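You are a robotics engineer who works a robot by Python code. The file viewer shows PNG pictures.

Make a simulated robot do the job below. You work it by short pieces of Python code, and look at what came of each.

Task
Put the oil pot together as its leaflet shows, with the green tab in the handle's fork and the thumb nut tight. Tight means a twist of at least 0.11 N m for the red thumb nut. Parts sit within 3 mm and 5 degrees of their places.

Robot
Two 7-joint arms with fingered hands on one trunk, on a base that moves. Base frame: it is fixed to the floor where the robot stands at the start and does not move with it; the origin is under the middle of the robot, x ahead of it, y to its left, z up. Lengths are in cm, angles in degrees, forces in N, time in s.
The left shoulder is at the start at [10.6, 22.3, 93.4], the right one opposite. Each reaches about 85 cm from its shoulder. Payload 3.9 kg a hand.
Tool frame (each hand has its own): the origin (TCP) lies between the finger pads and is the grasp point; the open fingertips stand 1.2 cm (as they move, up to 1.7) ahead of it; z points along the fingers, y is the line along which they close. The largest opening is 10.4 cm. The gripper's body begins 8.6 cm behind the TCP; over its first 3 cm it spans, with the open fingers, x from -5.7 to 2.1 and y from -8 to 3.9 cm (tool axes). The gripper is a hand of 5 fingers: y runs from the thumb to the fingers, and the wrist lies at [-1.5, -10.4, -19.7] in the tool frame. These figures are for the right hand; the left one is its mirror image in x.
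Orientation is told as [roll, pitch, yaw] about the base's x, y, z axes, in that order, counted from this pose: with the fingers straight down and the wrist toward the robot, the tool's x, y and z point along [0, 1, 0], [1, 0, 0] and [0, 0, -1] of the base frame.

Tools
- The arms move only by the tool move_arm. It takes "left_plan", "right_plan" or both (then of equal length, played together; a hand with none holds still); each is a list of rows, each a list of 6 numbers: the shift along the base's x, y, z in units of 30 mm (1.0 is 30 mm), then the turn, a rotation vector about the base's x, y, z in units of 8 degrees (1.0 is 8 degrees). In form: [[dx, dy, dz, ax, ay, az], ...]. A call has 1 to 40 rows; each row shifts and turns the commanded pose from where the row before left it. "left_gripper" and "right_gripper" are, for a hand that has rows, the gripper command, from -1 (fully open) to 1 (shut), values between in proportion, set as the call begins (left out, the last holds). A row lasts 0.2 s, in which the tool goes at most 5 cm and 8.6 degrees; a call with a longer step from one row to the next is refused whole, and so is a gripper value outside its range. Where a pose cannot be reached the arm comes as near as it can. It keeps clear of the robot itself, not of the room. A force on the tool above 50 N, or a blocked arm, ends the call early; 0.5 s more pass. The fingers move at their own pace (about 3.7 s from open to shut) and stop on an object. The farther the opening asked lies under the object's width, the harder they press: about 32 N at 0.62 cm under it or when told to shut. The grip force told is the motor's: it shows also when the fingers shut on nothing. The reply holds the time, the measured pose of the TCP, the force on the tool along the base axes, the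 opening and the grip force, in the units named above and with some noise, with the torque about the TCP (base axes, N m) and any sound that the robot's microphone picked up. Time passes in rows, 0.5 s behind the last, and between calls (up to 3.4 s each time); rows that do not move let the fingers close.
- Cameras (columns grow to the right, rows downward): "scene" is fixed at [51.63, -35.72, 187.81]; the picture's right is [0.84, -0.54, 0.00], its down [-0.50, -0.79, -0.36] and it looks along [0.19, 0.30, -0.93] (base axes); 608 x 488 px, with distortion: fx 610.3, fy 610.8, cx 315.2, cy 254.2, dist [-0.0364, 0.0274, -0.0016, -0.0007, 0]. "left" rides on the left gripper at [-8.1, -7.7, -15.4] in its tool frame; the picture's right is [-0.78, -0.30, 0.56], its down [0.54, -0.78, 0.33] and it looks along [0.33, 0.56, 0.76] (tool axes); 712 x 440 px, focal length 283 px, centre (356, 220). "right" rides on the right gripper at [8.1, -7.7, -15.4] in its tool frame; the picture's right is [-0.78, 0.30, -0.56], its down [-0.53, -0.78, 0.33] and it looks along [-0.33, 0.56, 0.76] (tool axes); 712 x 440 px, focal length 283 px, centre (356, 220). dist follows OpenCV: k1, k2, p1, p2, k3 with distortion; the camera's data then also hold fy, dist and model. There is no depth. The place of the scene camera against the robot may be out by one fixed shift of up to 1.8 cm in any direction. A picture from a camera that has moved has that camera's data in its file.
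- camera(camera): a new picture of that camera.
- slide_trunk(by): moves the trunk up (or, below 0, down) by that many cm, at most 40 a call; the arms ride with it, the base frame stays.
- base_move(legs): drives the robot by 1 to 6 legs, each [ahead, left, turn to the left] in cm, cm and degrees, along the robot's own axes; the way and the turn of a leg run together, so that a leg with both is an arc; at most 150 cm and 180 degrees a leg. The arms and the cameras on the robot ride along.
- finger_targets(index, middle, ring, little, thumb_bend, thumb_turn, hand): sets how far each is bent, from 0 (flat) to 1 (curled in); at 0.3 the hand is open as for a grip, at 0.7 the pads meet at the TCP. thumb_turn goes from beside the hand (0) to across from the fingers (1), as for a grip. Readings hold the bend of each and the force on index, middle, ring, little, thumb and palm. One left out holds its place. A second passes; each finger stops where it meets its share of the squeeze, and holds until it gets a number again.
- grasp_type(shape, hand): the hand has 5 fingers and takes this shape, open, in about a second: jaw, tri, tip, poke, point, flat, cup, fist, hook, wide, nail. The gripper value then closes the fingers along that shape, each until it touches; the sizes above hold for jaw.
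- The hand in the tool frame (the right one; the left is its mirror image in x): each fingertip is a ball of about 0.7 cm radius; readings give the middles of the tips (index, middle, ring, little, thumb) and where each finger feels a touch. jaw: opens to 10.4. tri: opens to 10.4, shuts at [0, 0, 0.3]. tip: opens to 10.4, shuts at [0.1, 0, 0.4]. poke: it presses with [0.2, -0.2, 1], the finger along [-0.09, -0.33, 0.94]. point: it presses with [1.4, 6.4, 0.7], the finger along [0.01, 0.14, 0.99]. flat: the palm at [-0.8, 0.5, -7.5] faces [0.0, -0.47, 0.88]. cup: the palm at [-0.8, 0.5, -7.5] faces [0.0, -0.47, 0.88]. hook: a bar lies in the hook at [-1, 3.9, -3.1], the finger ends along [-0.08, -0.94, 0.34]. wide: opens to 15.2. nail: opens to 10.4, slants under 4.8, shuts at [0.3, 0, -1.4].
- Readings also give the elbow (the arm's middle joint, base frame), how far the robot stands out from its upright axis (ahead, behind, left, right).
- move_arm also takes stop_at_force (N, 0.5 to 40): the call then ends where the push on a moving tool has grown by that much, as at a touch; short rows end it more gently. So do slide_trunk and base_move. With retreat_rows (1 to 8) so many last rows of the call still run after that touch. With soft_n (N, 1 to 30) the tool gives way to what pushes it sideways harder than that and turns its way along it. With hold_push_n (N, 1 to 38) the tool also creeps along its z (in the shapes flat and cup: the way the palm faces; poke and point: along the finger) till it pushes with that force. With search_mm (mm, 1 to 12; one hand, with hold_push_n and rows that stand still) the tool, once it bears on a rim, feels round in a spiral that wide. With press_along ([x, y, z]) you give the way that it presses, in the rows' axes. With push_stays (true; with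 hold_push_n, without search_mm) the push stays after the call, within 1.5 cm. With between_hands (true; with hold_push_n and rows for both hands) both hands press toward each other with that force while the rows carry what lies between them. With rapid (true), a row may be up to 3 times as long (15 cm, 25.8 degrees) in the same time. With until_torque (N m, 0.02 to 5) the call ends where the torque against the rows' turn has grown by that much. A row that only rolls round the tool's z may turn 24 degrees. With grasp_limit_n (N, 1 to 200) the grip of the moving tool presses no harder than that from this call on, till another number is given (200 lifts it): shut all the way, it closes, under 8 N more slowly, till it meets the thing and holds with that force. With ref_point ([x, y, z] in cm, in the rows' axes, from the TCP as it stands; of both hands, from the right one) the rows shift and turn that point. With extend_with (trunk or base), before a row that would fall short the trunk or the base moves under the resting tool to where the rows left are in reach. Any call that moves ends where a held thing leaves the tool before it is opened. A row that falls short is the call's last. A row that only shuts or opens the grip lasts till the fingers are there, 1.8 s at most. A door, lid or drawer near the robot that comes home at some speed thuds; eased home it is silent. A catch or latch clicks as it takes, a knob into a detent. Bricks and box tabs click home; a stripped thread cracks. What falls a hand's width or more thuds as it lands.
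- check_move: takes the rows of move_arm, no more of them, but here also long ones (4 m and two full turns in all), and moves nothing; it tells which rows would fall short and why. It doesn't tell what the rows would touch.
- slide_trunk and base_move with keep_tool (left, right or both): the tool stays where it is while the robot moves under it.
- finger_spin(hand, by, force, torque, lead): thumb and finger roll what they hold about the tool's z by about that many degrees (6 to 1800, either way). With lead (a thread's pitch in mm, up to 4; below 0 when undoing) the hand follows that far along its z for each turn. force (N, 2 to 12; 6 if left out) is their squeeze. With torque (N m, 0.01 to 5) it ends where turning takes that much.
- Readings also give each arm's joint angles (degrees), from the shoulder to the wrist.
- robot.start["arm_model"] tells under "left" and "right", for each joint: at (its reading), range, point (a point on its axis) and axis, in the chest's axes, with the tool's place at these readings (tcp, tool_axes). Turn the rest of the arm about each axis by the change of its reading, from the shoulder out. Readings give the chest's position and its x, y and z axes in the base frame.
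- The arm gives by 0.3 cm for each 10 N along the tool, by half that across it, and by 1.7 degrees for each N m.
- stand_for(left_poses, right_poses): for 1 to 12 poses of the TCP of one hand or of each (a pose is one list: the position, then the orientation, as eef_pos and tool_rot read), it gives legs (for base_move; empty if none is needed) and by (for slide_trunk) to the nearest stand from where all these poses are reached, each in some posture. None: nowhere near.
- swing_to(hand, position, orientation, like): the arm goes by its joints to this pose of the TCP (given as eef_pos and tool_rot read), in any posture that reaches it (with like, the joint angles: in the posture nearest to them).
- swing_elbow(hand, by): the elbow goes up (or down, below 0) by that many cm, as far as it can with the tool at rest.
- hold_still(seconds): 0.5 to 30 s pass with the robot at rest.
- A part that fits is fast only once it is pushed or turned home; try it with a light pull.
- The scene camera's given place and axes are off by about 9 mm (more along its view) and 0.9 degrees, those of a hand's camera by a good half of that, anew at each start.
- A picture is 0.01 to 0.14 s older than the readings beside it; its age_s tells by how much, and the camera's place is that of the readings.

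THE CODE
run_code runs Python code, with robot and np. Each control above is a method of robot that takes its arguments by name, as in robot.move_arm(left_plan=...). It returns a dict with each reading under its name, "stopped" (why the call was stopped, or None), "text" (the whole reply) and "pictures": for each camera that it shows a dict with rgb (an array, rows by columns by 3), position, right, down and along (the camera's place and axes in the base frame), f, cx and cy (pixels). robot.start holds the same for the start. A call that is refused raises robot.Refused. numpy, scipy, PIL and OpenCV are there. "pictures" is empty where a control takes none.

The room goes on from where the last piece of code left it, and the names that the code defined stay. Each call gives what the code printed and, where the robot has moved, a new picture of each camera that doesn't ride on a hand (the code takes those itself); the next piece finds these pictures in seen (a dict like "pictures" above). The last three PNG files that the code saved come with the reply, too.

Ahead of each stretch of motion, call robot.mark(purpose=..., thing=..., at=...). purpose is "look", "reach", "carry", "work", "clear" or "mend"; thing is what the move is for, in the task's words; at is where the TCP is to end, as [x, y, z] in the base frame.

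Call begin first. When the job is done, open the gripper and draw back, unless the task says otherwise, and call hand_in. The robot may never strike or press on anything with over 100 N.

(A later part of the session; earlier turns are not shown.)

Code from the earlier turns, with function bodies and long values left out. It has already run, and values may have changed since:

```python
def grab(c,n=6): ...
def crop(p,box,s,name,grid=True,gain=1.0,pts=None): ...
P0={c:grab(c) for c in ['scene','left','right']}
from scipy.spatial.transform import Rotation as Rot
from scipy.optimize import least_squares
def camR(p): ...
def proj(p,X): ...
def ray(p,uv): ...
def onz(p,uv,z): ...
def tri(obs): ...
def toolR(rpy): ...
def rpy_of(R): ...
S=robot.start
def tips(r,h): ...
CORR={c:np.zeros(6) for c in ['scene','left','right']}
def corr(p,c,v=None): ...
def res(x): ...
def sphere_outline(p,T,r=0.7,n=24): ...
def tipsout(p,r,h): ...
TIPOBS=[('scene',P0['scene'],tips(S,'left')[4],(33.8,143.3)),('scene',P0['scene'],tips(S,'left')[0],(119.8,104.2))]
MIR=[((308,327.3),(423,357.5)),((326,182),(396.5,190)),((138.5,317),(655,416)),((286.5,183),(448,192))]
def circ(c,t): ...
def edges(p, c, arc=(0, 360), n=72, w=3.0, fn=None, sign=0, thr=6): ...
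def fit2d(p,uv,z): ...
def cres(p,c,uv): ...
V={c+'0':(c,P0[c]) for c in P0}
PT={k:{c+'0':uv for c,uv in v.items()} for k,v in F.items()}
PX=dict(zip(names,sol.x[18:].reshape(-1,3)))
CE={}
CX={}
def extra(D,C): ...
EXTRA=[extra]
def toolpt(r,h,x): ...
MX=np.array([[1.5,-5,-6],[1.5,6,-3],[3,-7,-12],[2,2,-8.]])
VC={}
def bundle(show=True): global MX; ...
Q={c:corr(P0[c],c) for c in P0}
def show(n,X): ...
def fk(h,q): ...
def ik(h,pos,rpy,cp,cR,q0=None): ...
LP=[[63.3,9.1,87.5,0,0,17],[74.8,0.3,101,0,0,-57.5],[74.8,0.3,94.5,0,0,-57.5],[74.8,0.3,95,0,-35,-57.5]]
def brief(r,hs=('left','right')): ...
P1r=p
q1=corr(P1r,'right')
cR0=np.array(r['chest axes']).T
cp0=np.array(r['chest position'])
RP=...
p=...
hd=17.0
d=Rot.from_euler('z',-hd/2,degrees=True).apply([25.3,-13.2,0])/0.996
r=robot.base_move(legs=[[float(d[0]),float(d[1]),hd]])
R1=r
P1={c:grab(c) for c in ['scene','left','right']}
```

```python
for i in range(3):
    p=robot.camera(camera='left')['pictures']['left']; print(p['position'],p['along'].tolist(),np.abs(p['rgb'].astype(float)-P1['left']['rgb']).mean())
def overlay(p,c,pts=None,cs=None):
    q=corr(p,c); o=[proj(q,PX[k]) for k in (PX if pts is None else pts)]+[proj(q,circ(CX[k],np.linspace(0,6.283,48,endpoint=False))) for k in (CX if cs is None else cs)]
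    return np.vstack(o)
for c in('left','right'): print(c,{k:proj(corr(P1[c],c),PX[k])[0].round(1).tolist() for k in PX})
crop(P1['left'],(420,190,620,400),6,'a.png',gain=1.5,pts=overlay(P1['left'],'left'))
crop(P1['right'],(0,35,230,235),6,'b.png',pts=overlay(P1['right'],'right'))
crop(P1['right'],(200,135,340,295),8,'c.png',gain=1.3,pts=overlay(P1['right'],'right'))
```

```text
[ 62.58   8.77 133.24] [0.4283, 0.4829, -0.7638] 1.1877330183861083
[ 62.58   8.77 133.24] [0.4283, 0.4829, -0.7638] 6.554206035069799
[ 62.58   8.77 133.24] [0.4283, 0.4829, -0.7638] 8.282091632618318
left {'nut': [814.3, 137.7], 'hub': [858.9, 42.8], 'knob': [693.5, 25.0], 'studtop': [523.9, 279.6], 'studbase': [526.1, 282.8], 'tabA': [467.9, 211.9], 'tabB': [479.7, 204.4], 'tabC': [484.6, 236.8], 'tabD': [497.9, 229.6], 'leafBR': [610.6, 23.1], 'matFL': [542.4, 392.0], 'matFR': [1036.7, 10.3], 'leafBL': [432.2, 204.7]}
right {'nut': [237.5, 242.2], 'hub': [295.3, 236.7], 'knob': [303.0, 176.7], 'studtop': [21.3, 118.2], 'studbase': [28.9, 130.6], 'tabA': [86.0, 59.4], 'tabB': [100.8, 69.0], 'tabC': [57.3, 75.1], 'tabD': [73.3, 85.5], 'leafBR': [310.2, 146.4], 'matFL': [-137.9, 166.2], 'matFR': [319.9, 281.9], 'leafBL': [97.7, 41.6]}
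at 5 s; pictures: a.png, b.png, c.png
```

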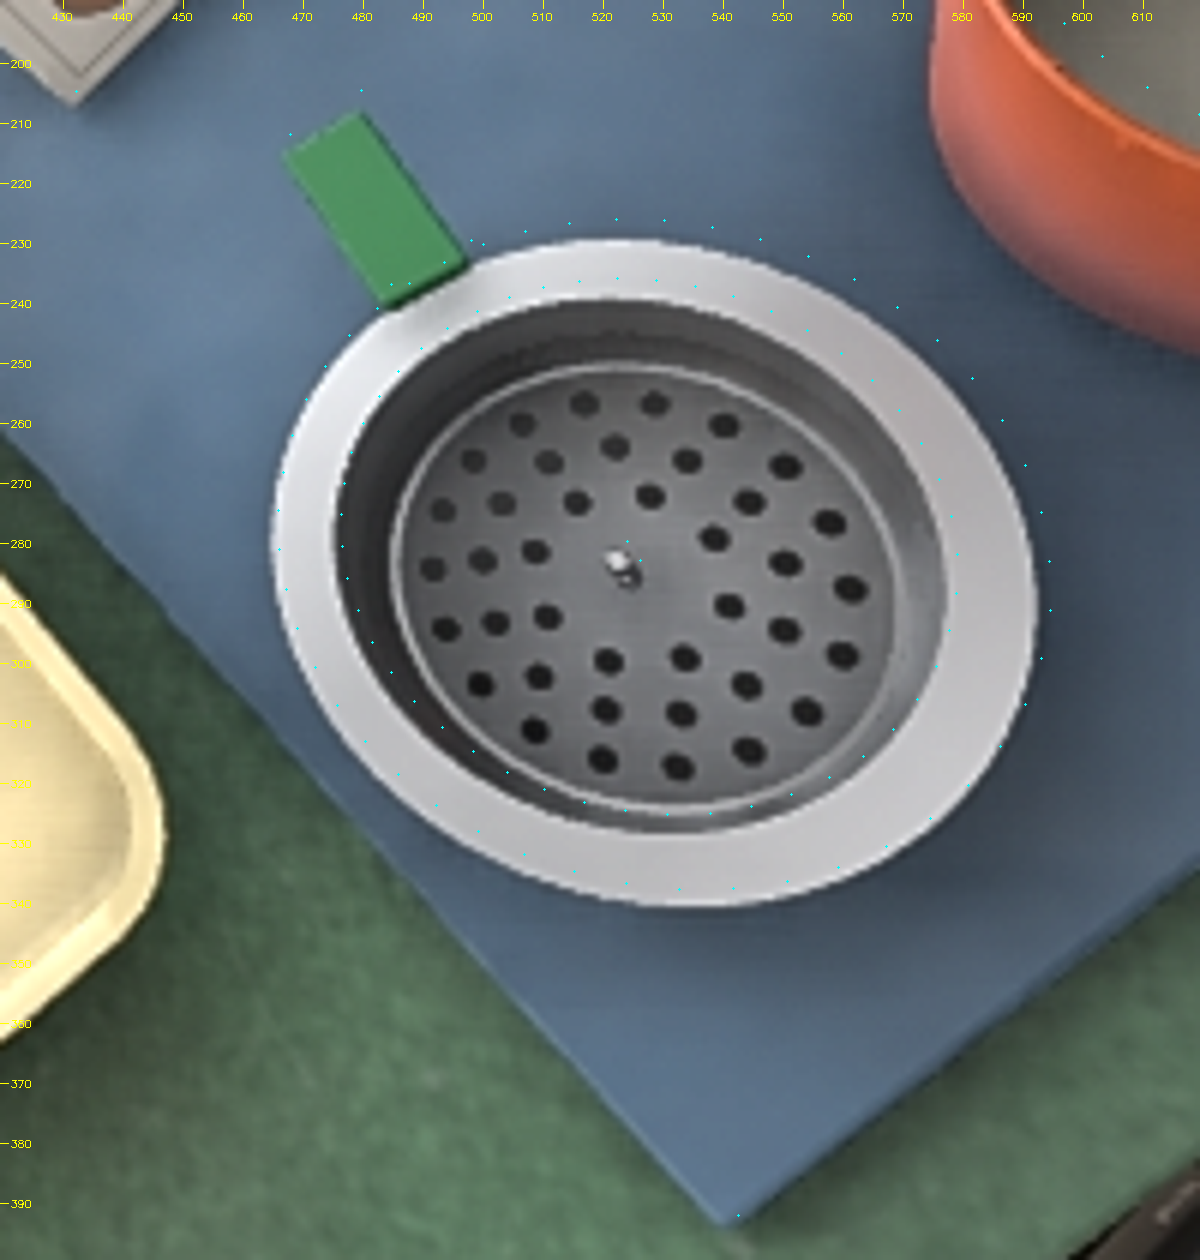

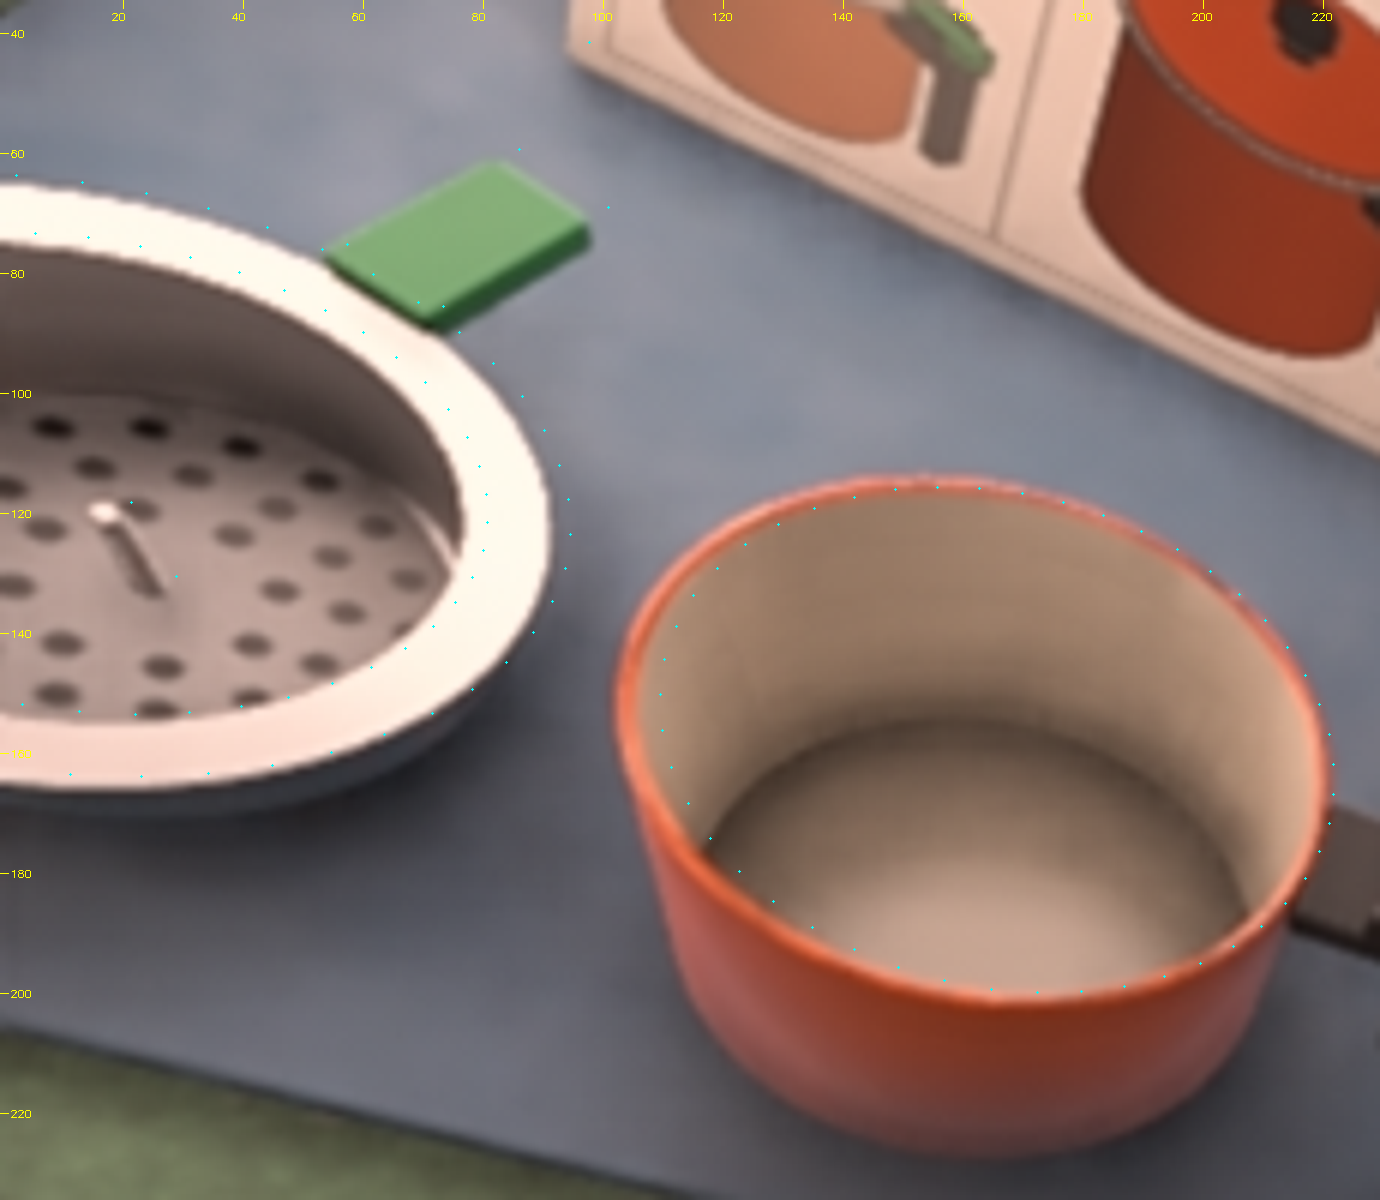

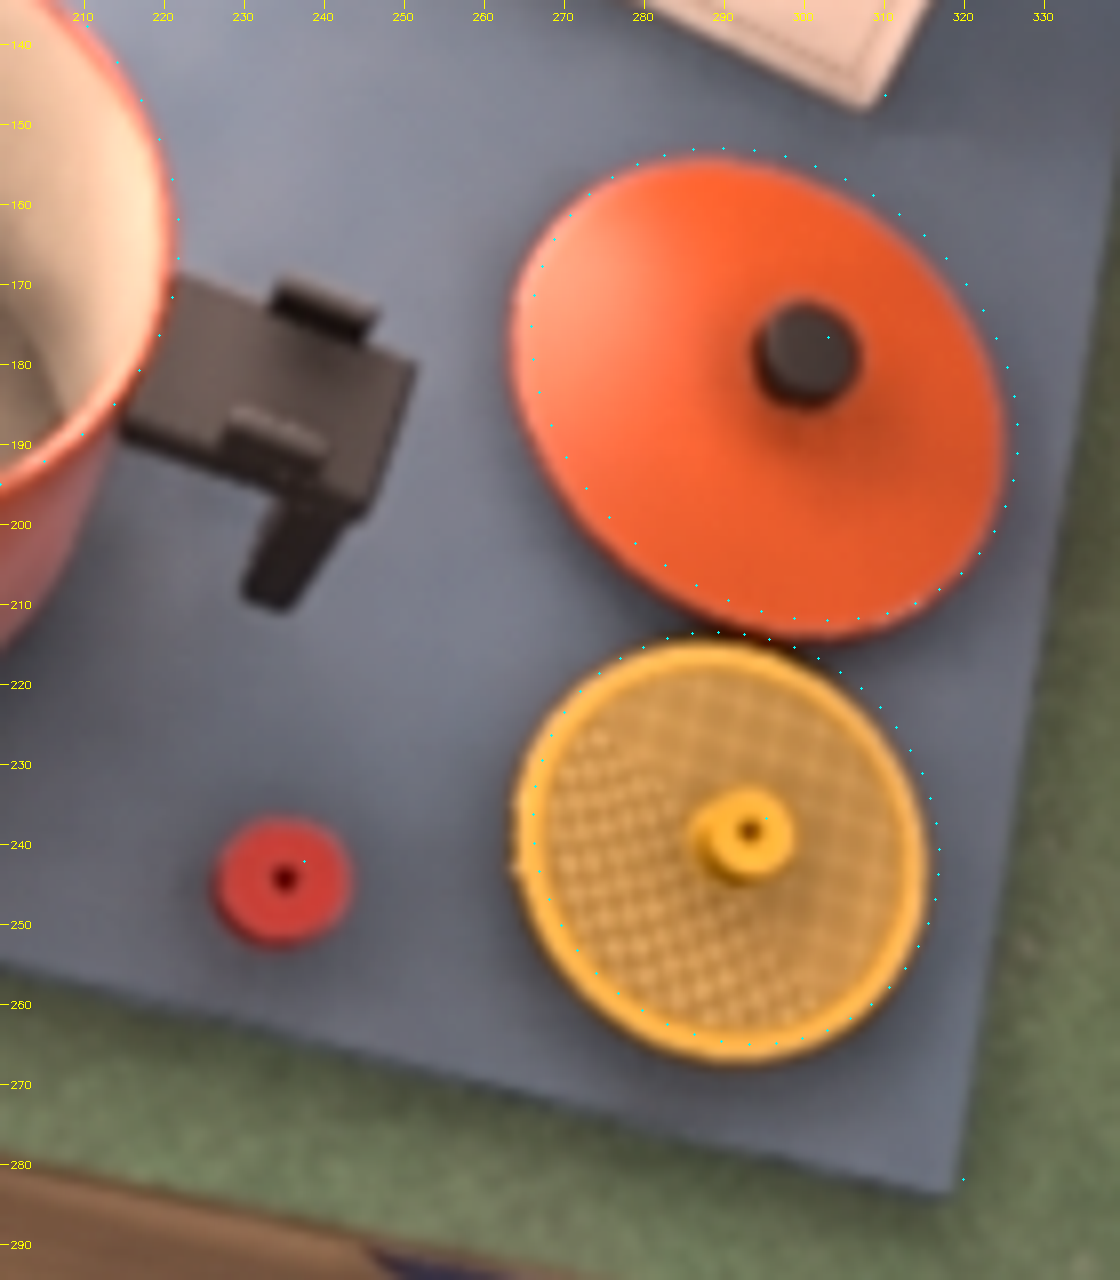

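```python
V['left1']=('left',P1['left']);V['right1']=('right',P1['right'])
def cp_(box,s): return lambda X,Y:(box[0]+X/s-.5,box[1]+Y/s-.5)
a=cp_((420,190),6);b=cp_((0,35),6);c_=cp_((200,135),8)
for k,uv in dict(studtop=a(617,561),studbase=a(629,577),tabA=a(281,154),tabB=a(358,109),tabC=a(384,307),tabD=a(465,262),leafBL=a(73,108),matFL=a(724,1227)).items(): PT[k]['left1']=uv
for k,uv in dict(studtop=b(104,512),studbase=b(153,593),tabA=b(495,159),tabB=b(588,218),tabC=b(322,254),tabD=b(419,319),leafBL=b(566,58),leafBR=c_(868,113),knob=c_(811,353),hub=c_(750,831),nut=c_(285,878),matFR=c_(950,1194)).items(): PT[k]['right1']=uv
# handle plate corners
s_=cp_((375,215),14)
PT['hdlFar']={'scene0':s_(702,428),'right1':c_(419,364)}; PT['hdlNear']={'scene0':s_(577,697),'right1':c_(371,499)}
PT['prongF']={'scene0':s_(546,327),'right1':c_(331,297)}; PT['prongN']={'scene0':s_(438,557),'right1':c_(278,428)}
for k in('hdlFar','hdlNear','prongF','prongN'): PX[k]=onz(Q['scene'],PT[k]['scene0'],94.5)
import inspect
bundle(False)
def cq(v): return corr(V[v][1],V[v][0],CORR[V[v][0]]+VC.get(v,0))
org=lambda a:255*(a[...,0]-a[...,1])/(a[...,0]+a[...,1]+1)
def addedge(k,v,arc=(0,360),w=2.0,fn=None,sign=0,c0=None):
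    q=cq(v); c0=CX[k] if c0 is None else np.array(c0,float); e=edges(q,c0,arc=arc,w=w,fn=fn,sign=sign)
    cc=fit2d(q,e,c0[2]); e=e[np.abs(cres(q,cc,e))<.5]; CE.setdefault(k,{})[v]=e; CX.setdefault(k,cc); print(k,v,len(e),cc)
for v in('left1','right1'):
    for k in('str_out','str_in','lid'): addedge(k,v)
    addedge('pot_in',v,fn=org,sign=1,w=2.5)
addedge('mesh','right1')
bundle()
```

```text
tip right (374.5, 206) [0.29 2.03]
  tip right (410.3, 226.7) [-0.99  2.13]
cost 68.76917311669311
scene [-0.72 -0.44  3.27 -0.67  0.22  0.32] [0.34 0.28 0.19 0.17 0.19 0.12]
left [-0.35  0.52 -0.81 -0.25  0.22  0.32] [0.08 0.08 0.12 0.15 0.16 0.13]
right [-0.01 -0.2   0.35 -0.1  -0.55 -0.76] [0.07 0.08 0.12 0.14 0.13 0.11]
str_out left1 68 [69.31 10.98 88.21  7.56]
str_in left1 72 [69.31 10.98 88.2   6.08]
lid left1 37 [ 98.82 -18.12  84.38   7.2 ]
pot_in left1 43 [77.76 -5.38 94.88  6.64]
str_out right1 36 [69.34 11.02 88.21  7.64]
str_in right1 40 [69.33 11.01 88.2   6.07]
lid right1 72 [ 98.9  -18.25  84.38   7.25]
pot_in right1 53 [77.86 -5.54 94.88  6.69]
mesh right1 72 [ 88.2  -26.67  84.95   5.47]
  tip right (410.3, 226.7) [-0.97  2.19]
cost 86.92748237819569
scene [-0.83 -0.72  3.12 -0.86  0.33  0.2 ] [0.27 0.25 0.16 0.15 0.16 0.1 ]
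left [-0.39  0.45 -0.85 -0.39  0.31  0.2 ] [0.07 0.06 0.11 0.11 0.14 0.1 ]
right [-0.05 -0.19  0.4  -0.09 -0.43 -0.92] [0.06 0.07 0.11 0.12 0.12 0.09]
nut [ 79.66 -20.36  84.77] [0.15 0.09 0.21]
hub [ 88.33 -26.71  86.15] [0.16 0.1  0.22]
knob [ 99.07 -18.26  86.84] [0.19 0.1  0.22]
studtop [69.34 10.93 86.79] [0.1  0.08 0.2 ]
studbase [69.35 10.92 83.58] [0.1  0.08 0.21]
tabA [80.94 15.7  88.71] [0.13 0.11 0.19]
tabB [81.62 13.62 88.72] [0.13 0.1  0.19]
tabC [76.17 14.22 88.71] [0.12 0.1  0.19]
tabD [76.78 12.14 88.71] [0.12 0.09 0.19]
leafBR [109.23 -13.13  83.48] [0.26 0.12 0.24]
matFL [55.17 13.02 83.15] [0.09 0.09 0.2 ]
matFR [ 87.01 -37.46  83.15] [0.19 0.14 0.21]
leafBL [86.73 22.48 83.48] [0.16 0.15 0.23]
hdlFar [ 85.6  -14.47  94.63] [0.36 0.17 0.74]
hdlNear [ 82.03 -16.49  96.08] [0.37 0.17 0.83]
prongF [ 84.23 -12.87  96.31] [0.35 0.19 0.72]
prongN [ 81.79 -14.31  95.75] [0.38 0.2  0.87]
str_out [69.35 10.93 88.03  7.62] [0.1  0.08 0.17 0.02]
str_in [69.33 10.92 88.06  6.1 ] [0.1  0.08 0.17 0.02]
lid [ 99.06 -18.27  84.22   7.25] [0.19 0.1  0.2  0.03]
mesh [ 88.33 -26.72  84.81   5.46] [0.16 0.1  0.19 0.02]
pot_in [77.91 -5.56 94.72  6.7 ] [0.11 0.06 0.15 0.02]
at 5 s; pictures: none, as the robot has not moved
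```

```python
VS={'left0':2.0,'right0':2.0}
def bundle(show=True):
    global MX
    pn=list(PT);cn=list(CE);vn=[v for v in V if V[v][0]!='scene']
    def unpack(x):
        cs={c:x[6*i:6*i+6] for i,c in enumerate(CORR)}; o=18
        D=dict(zip(pn,x[o:o+3*len(pn)].reshape(-1,3))); o+=3*len(pn)
        C=dict(zip(cn,x[o:o+4*len(cn)].reshape(-1,4))); o+=4*len(cn)
        W=dict(zip(vn,x[o:o+6*len(vn)].reshape(-1,6))); o+=6*len(vn)
        return cs,D,C,W,x[o:].reshape(-1,3)
    def res(x,rep=False):
        cs,D,C,W,M=unpack(x); Q={v:corr(p,c,cs[c]+W.get(v,0)) for v,(c,p) in V.items()}; r=[];g=[0]
        for k in pn:
            for v,uv in PT[k].items():
                e=proj(Q[v],D[k])[0]-uv; r+=list(e/0.5)
                if rep and np.abs(e).max()>1: print('  res',k,v,e)
        g.append(len(r))
        for k in cn:
            for v,uv in CE[k].items():
                e=cres(Q[v],C[k],uv); m=e.mean(); r+=list((e-m)/0.3*np.sqrt(min(1,8/len(uv))))+[m/.3]
                if rep and np.sqrt((e**2).mean())>.5: print('  cres',k,v,e.mean(),e.std())
        g.append(len(r))
        for c,p,T,uv in TIPOBS:
            e=proj(corr(p,c,cs[c]),T)[0]-uv; r+=list(e/1.5)
            if rep and np.abs(e).max()>2: print('  tip',c,uv,e)
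        g.append(len(r))
        for m,(ul,ur) in zip(M,MIR):
            r+=list((proj(corr(P0['left'],'left',cs['left']),toolpt(S,'left',m*[-1,1,1]))[0]-ul)/2)+list((proj(corr(P0['right'],'right',cs['right']),toolpt(S,'right',m))[0]-ur)/2)
        r+=list(((M-np.array([[1.5,-5,-6],[1.5,6,-3],[3,-7,-12],[2,2,-8.]]))/2).ravel())
        g.append(len(r))
        for c in cs:
            if c=='scene': r+=list(cs[c][:3]/np.array([1.2,1.2,2.]))+list(cs[c][3:]/0.6)
            else: r+=list(cs[c][:3]/np.array([.35,.35,.6]))+list(cs[c][3:]/0.45)
        g.append(len(r))
        for v in vn: r+=list(W[v]/np.array([.04,.04,.04,.08,.08,.08])/VS.get(v,1))
        g.append(len(r))
        for f in EXTRA: r+=f(D,C)
        g.append(len(r)); r=np.array(r)
        if rep: print('groups',[(round((r[a:b]**2).sum(),1),b-a) for a,b in zip(g,g[1:])])
        return r
    x0=np.concatenate([*CORR.values(),*[PX[k] for k in pn],*[CX[k] for k in cn],*[VC.get(v,np.zeros(6)) for v in vn],MX.ravel()])
    s=least_squares(res,x0,loss='soft_l1',f_scale=2,max_nfev=12)
    sd=np.sqrt(np.diag(np.linalg.pinv(s.jac.T@s.jac)))
    cs,D,C,W,M=unpack(s.x); scs,sD,sC,_,_=unpack(sd); res(s.x,True)
    CORR.update(cs);PX.update(D);CX.update(C);VC.update(W);MX=M
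    print('cost',s.cost)
    for c in cs: print(c,cs[c],scs[c])
    for k in pn:
        if show is True or (show and k in show): print(k,D[k],sD[k])
    for k in cn:
        if show is True or (show and k in show): print(k,C[k],sC[k])
EXTRA.append(lambda D,C:[(D['hdlFar'][2]-D['hdlNear'][2])/.05,(D['prongF'][2]-D['prongN'][2])/.05,(D['hdlFar'][2]-C['pot_in'][2]+.1)/.2])
bundle(); print(VC)
```

```text
tip right (410.3, 226.7) [-0.97  2.17]
groups [(np.float64(27.2), 114), (np.float64(55.8), 1178), (np.float64(11.0), 20), (np.float64(44.4), 28), (np.float64(17.7), 18), (np.float64(9.0), 24), (np.float64(2.3), 20)]
cost 76.48408537249918
scene [-0.9  -0.83  3.11 -0.91  0.36  0.2 ] [0.28 0.26 0.2  0.16 0.17 0.12]
left [-0.39  0.48 -0.84 -0.29  0.28  0.15] [0.08 0.07 0.13 0.14 0.17 0.13]
right [-0.07 -0.17  0.37 -0.05 -0.41 -0.9 ] [0.07 0.08 0.12 0.15 0.14 0.11]
nut [ 79.69 -20.34  84.72] [0.19 0.1  0.29]
hub [ 88.35 -26.71  86.15] [0.21 0.12 0.28]
knob [ 99.09 -18.25  86.85] [0.26 0.12 0.29]
studtop [69.35 10.94 86.81] [0.13 0.11 0.27]
studbase [69.36 10.94 83.6 ] [0.13 0.11 0.29]
tabA [80.94 15.71 88.74] [0.17 0.14 0.25]
tabB [81.62 13.63 88.74] [0.17 0.13 0.26]
tabC [76.17 14.24 88.74] [0.15 0.13 0.26]
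tabD [76.78 12.15 88.74] [0.15 0.12 0.26]
leafBR [109.24 -13.13  83.5 ] [0.33 0.13 0.32]
matFL [55.17 13.05 83.1 ] [0.1  0.12 0.28]
matFR [ 87.05 -37.47  83.11] [0.23 0.16 0.28]
leafBL [86.74 22.5  83.5 ] [0.21 0.19 0.32]
hdlFar [ 85.53 -14.49  94.81] [0.21 0.11 0.3 ]
hdlNear [ 82.55 -16.25  94.82] [0.2  0.11 0.31]
prongF [ 84.35 -12.78  96.06] [0.31 0.16 0.6 ]
prongN [ 81.69 -14.34  96.03] [0.29 0.15 0.6 ]
str_out [69.35 10.95 88.06  7.61] [0.12 0.1  0.24 0.04]
str_in [69.34 10.94 88.06  6.1 ] [0.12 0.1  0.24 0.03]
lid [ 99.08 -18.26  84.23   7.26] [0.26 0.11 0.29 0.05]
mesh [ 88.35 -26.72  84.81   5.46] [0.21 0.12 0.27 0.04]
pot_in [77.91 -5.54 94.73  6.71] [0.14 0.07 0.21 0.03]
{'left0': array([ 0.04,  0.01,  0.11, -0.15,  0.01,  0.14]), 'right0': array([-0.  ,  0.05, -0.03, -0.05,  0.02, -0.08]), 'left1': array([ 0.  , -0.01, -0.05, -0.02,  0.09, -0.01]), 'right1': array([-0.02, -0.01,  0.01,  0.09,  0.02,  0.02])}
at 5 s; pictures: none, as the robot has not moved
```

```python
from scipy.interpolate import PchipInterpolator
ST={'r':R1}
def pose(h,r=None):
    r=r or ST['r']; return np.array(r[h+'_eef_pos'],float),toolR(r[h+'_tool_rot'])
def path(h,wps,v=3.2,w=6.5,n=None,start=None):
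    # wps: [(pos,rpy or None)], smooth path, eased at both ends
    p0,Ra=start or pose(h); Ps=[p0]; Rs=[np.zeros(3)]
    for p,o in wps:
        Ps.append(np.array(p,float)); Rs.append(Rs[-1] if o is None else np.degrees(Rot.from_matrix(toolR(o)@Ra.T).as_rotvec()))
    Y=np.c_[Ps,Rs]; dd=np.diff(Y,axis=0); s=np.r_[0,np.cumsum(np.maximum(np.maximum(np.linalg.norm(dd[:,:3],axis=1)/v,np.linalg.norm(dd[:,3:],axis=1)/w),1e-4))]
    f=PchipInterpolator(s,Y); ss=np.linspace(0,s[-1],400); dY=np.diff(f(ss),axis=0)
    L=np.r_[0,np.cumsum(np.maximum(np.linalg.norm(dY[:,:3],axis=1)/v,np.linalg.norm(dY[:,3:],axis=1)/w)+1e-9)]
    n=n or max(2,int(np.ceil(L[-1]+2)))
    wt=np.minimum(1,np.minimum(np.arange(1,n+1),np.arange(n,0,-1))/3); t=np.r_[0,np.cumsum(wt)]/wt.sum()
    Z=f(np.interp(t*L[-1],L,ss)); rows=[]
    for a,b in zip(Z,Z[1:]):
        rv=(Rot.from_rotvec(np.radians(b[3:]))*Rot.from_rotvec(np.radians(a[3:])).inv()).as_rotvec()
        rows.append([float(x) for x in np.r_[(b[:3]-a[:3])/3,np.degrees(rv)/8]])
    return rows
def gv(gap): return float(np.clip(1-2*gap/10.4,-1,1))
def do(f,hs=('left','right'),**k):
    r=f(**k); ST['r']=r; brief(r,hs); return r
Z6=[0.]*6
ang=np.radians(17.5); G=np.array([69.35-6.85*np.cos(ang),10.94-6.85*np.sin(ang),87.9])
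robot.mark(purpose='reach',thing='strainer with the green tab',at=G.round(1).tolist())
do(robot.grasp_type,hs=['left'],shape='tri',hand='left')
rows=path('left',[(G+[0.3,0.8,12],[0,0,17.5]),(G+[0,0,4.5],None)])
print(len(rows),robot.check_move(left_plan=rows)['text'])
```

```text
t 5.8 stopped: None
left pos [67.3, 19.05, 117.86] rot [0.0, 0.0, 17.1] F [-0.4, 0.0, 0.7] T [-0.02, -0.01, -0.01] gap 10.22 gf 0.0 ff [0.1, 0.0, 0.0, 0.1, 0.1, 0.1]
   q [131.4, 41.3, -78.6, 94.3, 88.1, -99.3, 52.6] elbow [37.86, 34.91, 122.19] tips [[-0.75, 5.76, 0.29], [0.92, 5.89, 0.33], [2.58, -0.76, -4.95], [3.53, -0.93, -5.52], [-0.04, -5.94, 0.2]]
11 every row is in reach
left fingertips at the last pose, as now bent (base frame): [[68.5, 9.8, 92.3], [68.1, 11.5, 92.2], [61.2, 11.1, 97.6], [60.8, 12.0, 98.1], [57.1, 7.0, 92.4]]
at 6 s; pictures: scene
```

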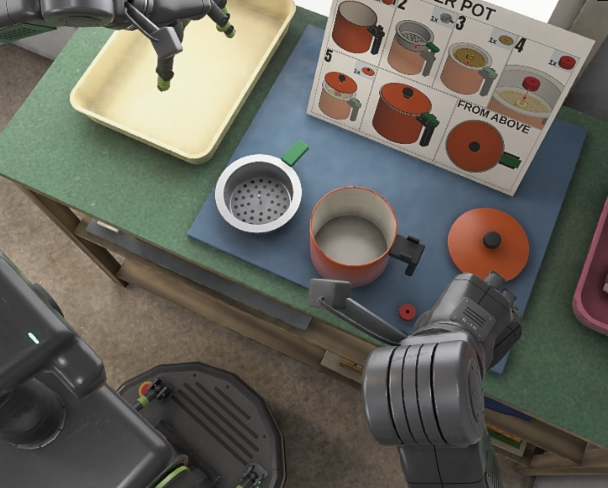

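```python
LOG={'left':[(S,P0['left'])],'right':[(S,P0['right']),(R1,P1['right'])]}
LOG['left'].append((R1,P1['left']))
def logc():
    for h in LOG: LOG[h].append((ST['r'],{k:v for k,v in robot.camera(camera=h)['pictures'][h].items() if k!='rgb'}))
logc()
def do(f,hs=('left','right'),**k):
    r=f(**k); ST['r']=r; brief(r,hs); logc(); return r
r=do(robot.move_arm,hs=['left'],left_plan=rows,left_gripper=gv(4.0)); R2=r
P2={c:grab(c) for c in ['scene','left','right']}
for h in LOG:
    for rr,p in LOG[h]:
        t,R=pose(h,rr); print(h,R.T@(p['position']-t),np.round(camR(p)@R,4).ravel().tolist()[:6],p['position'])
print(robot.camera(camera='left')['text'])
crop(P2['left'],(200,60,620,400),3,'a.png',gain=1.5,pts=np.vstack([overlay(P2['left'],'left'),tipsout(corr(P2['left'],'left'),r,'left')]))
crop(P2['scene'],(60,80,320,280),5,'b.png',gain=1.2,pts=tipsout(corr(P2['scene'],'scene'),r,'left'))
```

```text
t 9.2 stopped: None
left pos [62.77, 8.96, 92.53] rot [0.3, 0.1, 17.8] F [0.8, 0.5, 0.7] T [0.0, -0.03, -0.03] gap 3.92 gf 0.0 ff [0.0, 0.0, 0.0, 0.1, 0.0, 0.0]
   q [110.6, 39.7, -93.0, 131.8, 64.0, -89.4, 93.3] elbow [42.48, 35.94, 113.4] tips [[-0.94, 2.68, 0.39], [0.9, 2.69, 0.46], [2.48, -0.71, -5.58], [3.77, -0.78, -6.22], [-0.06, -2.82, 0.31]]
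   left joints allow a turn about the tool's z of : [250.0, -90.0]
left [ -8.31  -7.62 -15.27] [-0.7769, -0.2961, 0.5556, 0.5343, -0.7769, 0.3331] [ 42.07  10.   133.37]
left [ -8.3   -7.77 -15.13] [-0.777, -0.2949, 0.5561, 0.5334, -0.7776, 0.3329] [ 62.58   8.77 133.24]
left [ -8.33  -7.59 -15.37] [-0.7765, -0.2963, 0.5561, 0.534, -0.7779, 0.3312] [ 62.49   8.86 133.23]
left [ -8.33  -7.83 -15.32] [-0.7774, -0.2974, 0.5542, 0.5349, -0.7762, 0.3338] [ 57.91  -1.43 107.82]
right [  8.23  -7.56 -15.31] [-0.7767, 0.2952, -0.5564, -0.5347, -0.7759, 0.3347] [ 31.41 -20.4  126.3 ]
right [  8.07  -7.6  -15.42] [-0.778, 0.2955, -0.5544, -0.5331, -0.7774, 0.3338] [ 61.35 -23.57 138.24]
right [  8.1   -7.64 -15.36] [-0.776, 0.2942, -0.5579, -0.5344, -0.7765, 0.3338] [ 61.25 -23.6  138.22]
right [  8.23  -7.66 -15.31] [-0.7763, 0.2958, -0.5567, -0.5349, -0.7763, 0.3334] [ 61.26 -23.47 138.15]
taken
at 9 s; pictures: scene, a.png, b.png
```

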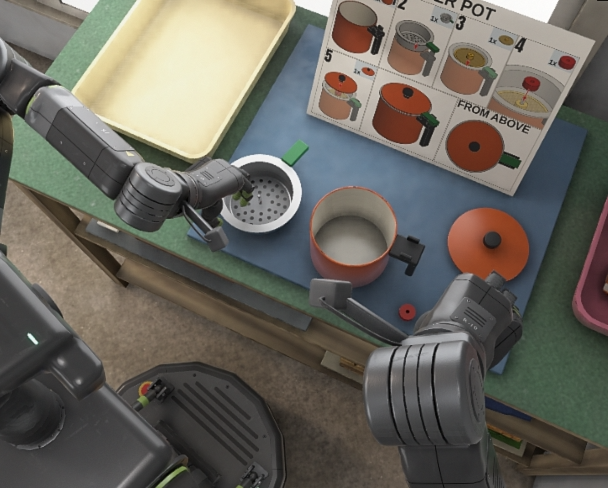

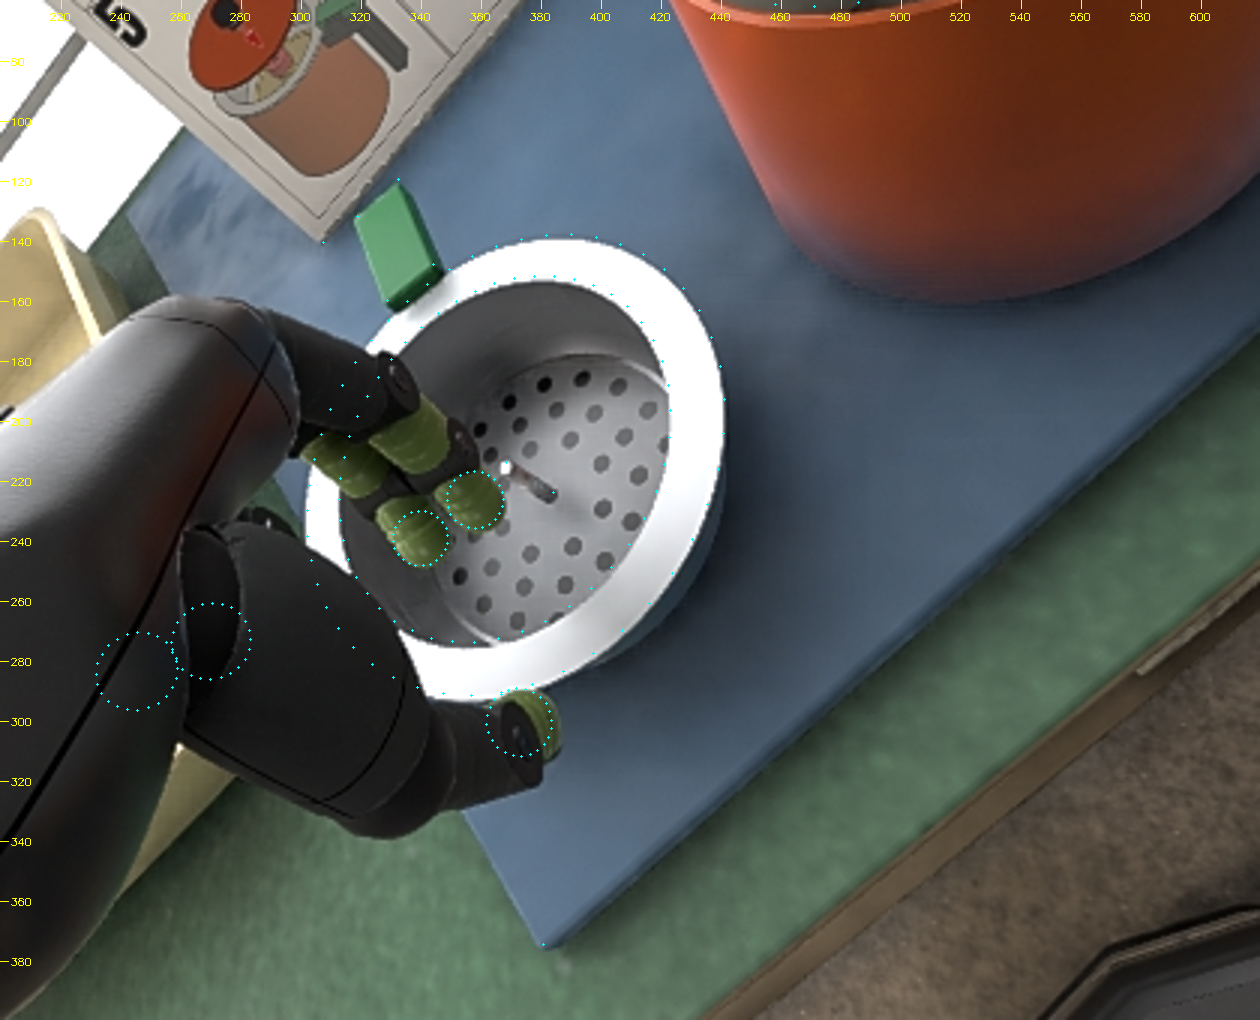

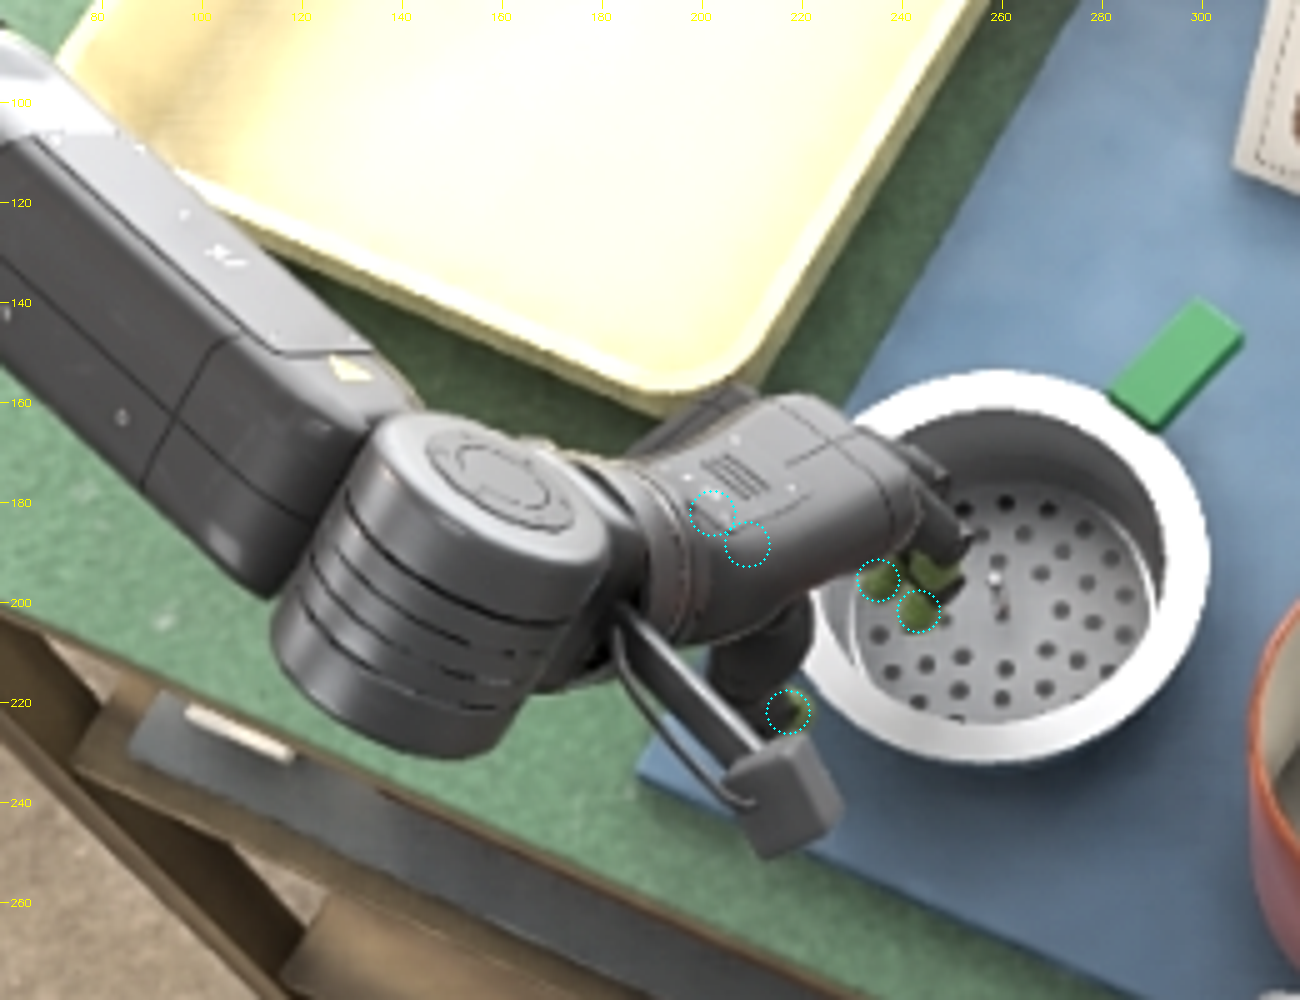

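```python
V['left2']=('left',P2['left'])
a=cp_((200,60),3)
for k,uv in dict(studtop=a(505.5,467.5),studbase=a(551,496),tabA=a(354,219),tabB=a(397,182),tabC=a(387,304),tabD=a(436,266),leafBL=a(321,243),matFL=a(543,950)).items(): PT[k]['left2']=uv
for i,uv in zip([0,1,4],[(357.7,226.5),(340.5,239.3),(375.5,300.5)]): TIPOBS.append(('left',P2['left'],tips(R2,'left')[i],uv))
for i,uv in zip([0,1],[(243.3,201.7),(235.3,195.5)]): TIPOBS.append(('scene',P2['scene'],tips(R2,'left')[i],uv))
addedge('str_out','left2',arc=(-165,5)); addedge('str_in','left2',arc=(-175,25))
bundle(['studtop','studbase','tabA','tabB','tabC','tabD','matFL','str_out','str_in','pot_in','prongF','prongN','hub','nut','mesh'])
crop(P2['right'],(0,0,240,200),5,'a.png')
crop(P2['left'],(290,110,460,330),6,'b.png',gain=1.5)
```

```text
str_out left2 44 [69.15 11.02 88.06  7.63]
str_in left2 52 [69.13 11.01 88.06  6.14]
  tip right (410.3, 226.7) [-0.79  2.15]
  tip left (375.5, 300.5) [-2.5   0.01]
groups [(np.float64(36.1), 130), (np.float64(62.0), 1276), (np.float64(12.8), 30), (np.float64(57.1), 28), (np.float64(19.6), 18), (np.float64(10.1), 30), (np.float64(1.2), 20)]
cost 87.16615979760323
scene [-0.69 -0.92  3.09 -0.97  0.21  0.21] [0.27 0.25 0.16 0.14 0.15 0.11]
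left [-0.46  0.41 -0.79 -0.45  0.4   0.21] [0.06 0.06 0.11 0.12 0.12 0.12]
right [-0.03 -0.19  0.4  -0.11 -0.52 -0.95] [0.07 0.08 0.11 0.14 0.13 0.11]
nut [ 79.63 -20.33  84.61] [0.14 0.08 0.21]
hub [ 88.3  -26.69  86.02] [0.15 0.09 0.22]
studtop [69.26 10.99 86.71] [0.08 0.08 0.16]
studbase [69.28 10.99 83.55] [0.08 0.08 0.18]
tabA [80.87 15.77 88.66] [0.11 0.1  0.15]
tabB [81.54 13.67 88.67] [0.11 0.1  0.16]
tabC [76.1  14.28 88.66] [0.1  0.1  0.16]
tabD [76.72 12.16 88.66] [0.1  0.09 0.16]
matFL [55.07 13.09 83.03] [0.07 0.09 0.18]
prongF [ 84.35 -12.74  95.89] [0.28 0.16 0.57]
prongN [ 81.67 -14.31  95.89] [0.26 0.14 0.57]
str_out [69.27 11.   87.97  7.62] [0.08 0.08 0.15 0.03]
str_in [69.26 10.99 87.97  6.11] [0.08 0.08 0.15 0.03]
mesh [ 88.3  -26.7   84.67   5.46] [0.15 0.09 0.19 0.04]
pot_in [77.87 -5.5  94.62  6.72] [0.09 0.06 0.14 0.03]
at 9 s; pictures: a.png, b.png
```

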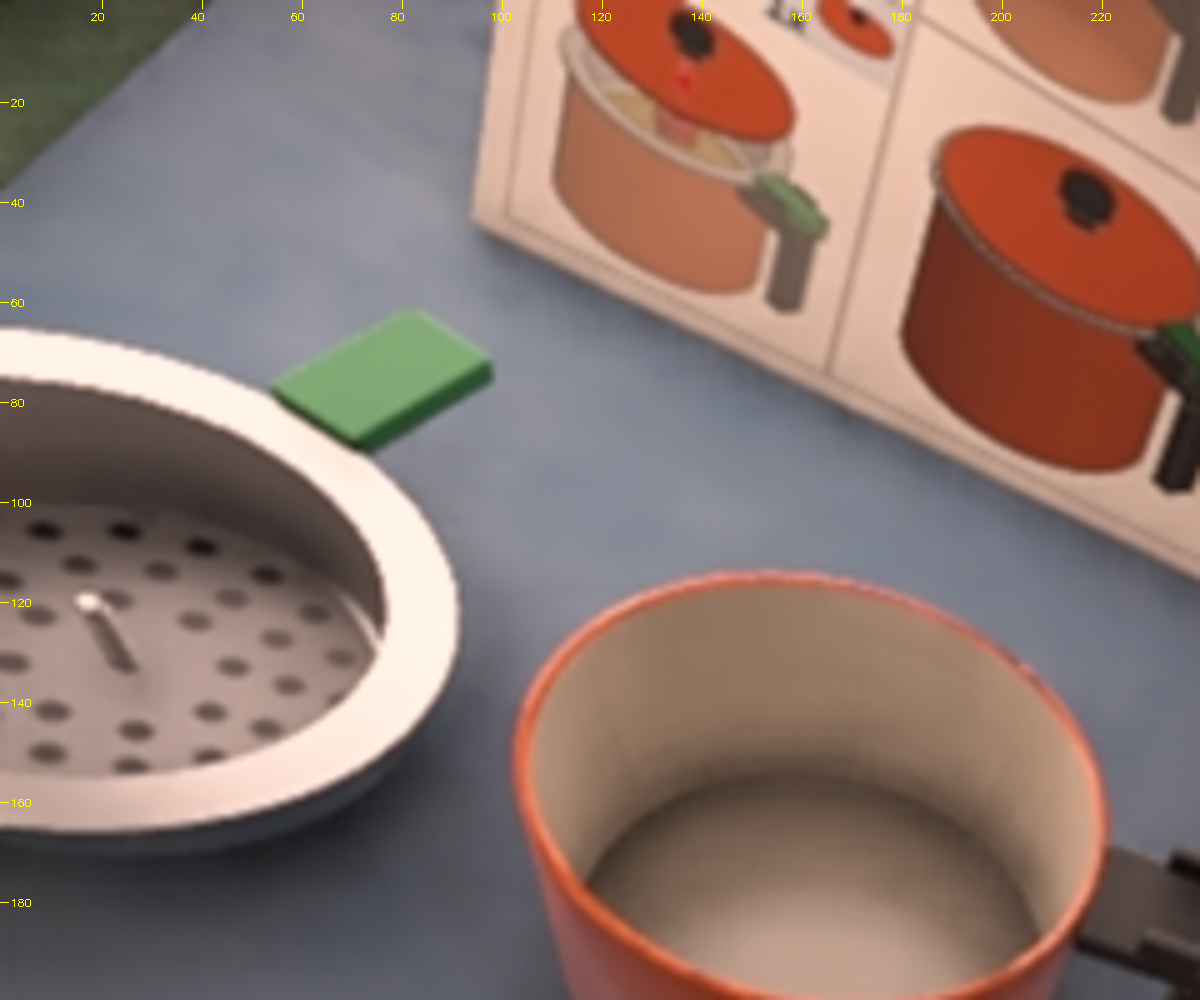

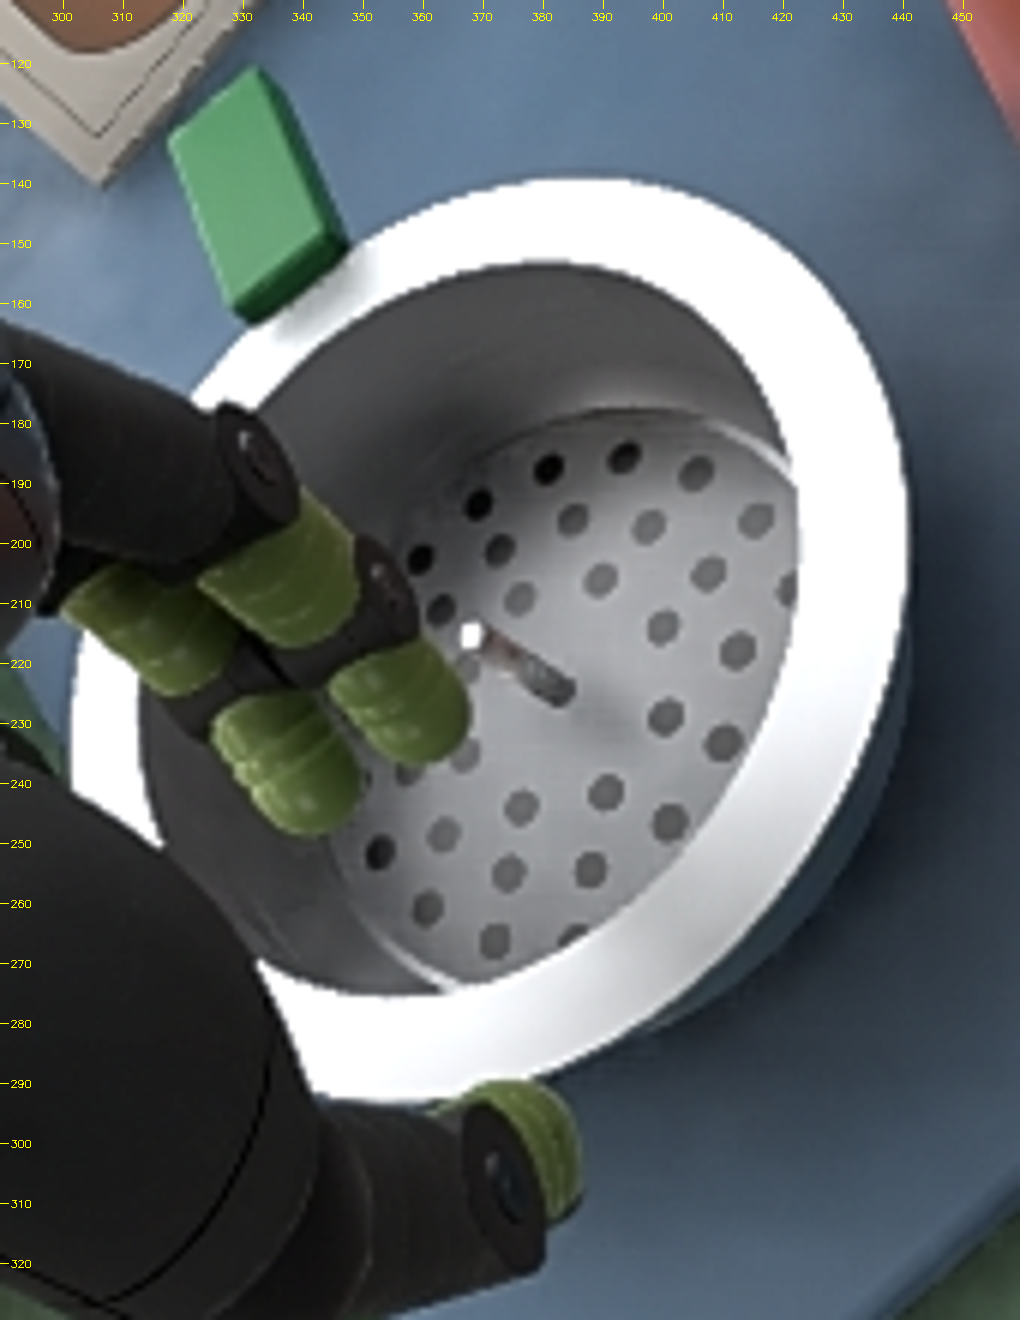

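```python
G=np.array([62.69,8.94,87.9])
robot.mark(purpose='reach',thing='strainer with the green tab',at=G.tolist())
r=do(robot.move_arm,hs=['left'],left_plan=path('left',[(G,[0,0,17.5])],v=2))
r=do(robot.move_arm,hs=['left'],left_plan=[Z6],left_gripper=1,grasp_limit_n=25)
P3={c:grab(c,3) for c in ['scene','left','right']};R3=r
crop(P3['left'],(230,60,480,340),4,'a.png',gain=1.5,pts=np.vstack([overlay(P3['left'],'left'),tipsout(corr(P3['left'],'left'),r,'left')]))
crop(P3['scene'],(180,120,330,260),7,'b.png',gain=1.2,pts=overlay(P3['scene'],'scene'))
```

```text
t 10.7 stopped: None
left pos [62.72, 8.87, 87.89] rot [-0.3, -0.1, 17.2] F [0.0, -0.2, 0.3] T [-0.02, -0.01, -0.02] gap 3.92 gf 0.0 ff [0.0, 0.1, 0.0, 0.0, 0.0, 0.0]
   q [105.9, 40.0, -97.8, 133.2, 55.6, -86.7, 96.1] elbow [42.89, 35.85, 111.18] tips [[-0.94, 2.68, 0.39], [0.9, 2.69, 0.46], [2.48, -0.71, -5.58], [3.77, -0.78, -6.22], [-0.06, -2.82, 0.31]]
   left joints allow a turn about the tool's z of : [250.0, -80.0]
t 12.9 stopped: None
left pos [62.71, 8.88, 87.9] rot [-0.2, -0.1, 17.3] F [0.1, -0.1, -0.1] T [0.04, -0.01, 0.04] gap 0.9 gf 24.7 ff [11.3, 12.4, 0.1, 0.1, 24.5, 0.1]
   q [105.9, 39.9, -97.8, 133.2, 55.5, -86.7, 96.1] elbow [42.89, 35.85, 111.18] tips [[-0.92, 1.21, 0.3], [0.56, 1.19, 0.47], [2.42, -0.68, -6.21], [3.56, -0.82, -6.73], [-0.15, -1.16, 0.26]]
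   left_mean force : [0.22, 0.04, -0.09]
   left_touch : [[-1.1, 0.82, 0.26], [0.65, 0.74, 0.41], None, None, [-0.05, -0.72, 0.26]]
   right_mean force : [0.06, 0.02, 0.0]
   left joints allow a turn about the tool's z of : [250.0, -80.0]
at 13 s; pictures: scene, a.png, b.png
```

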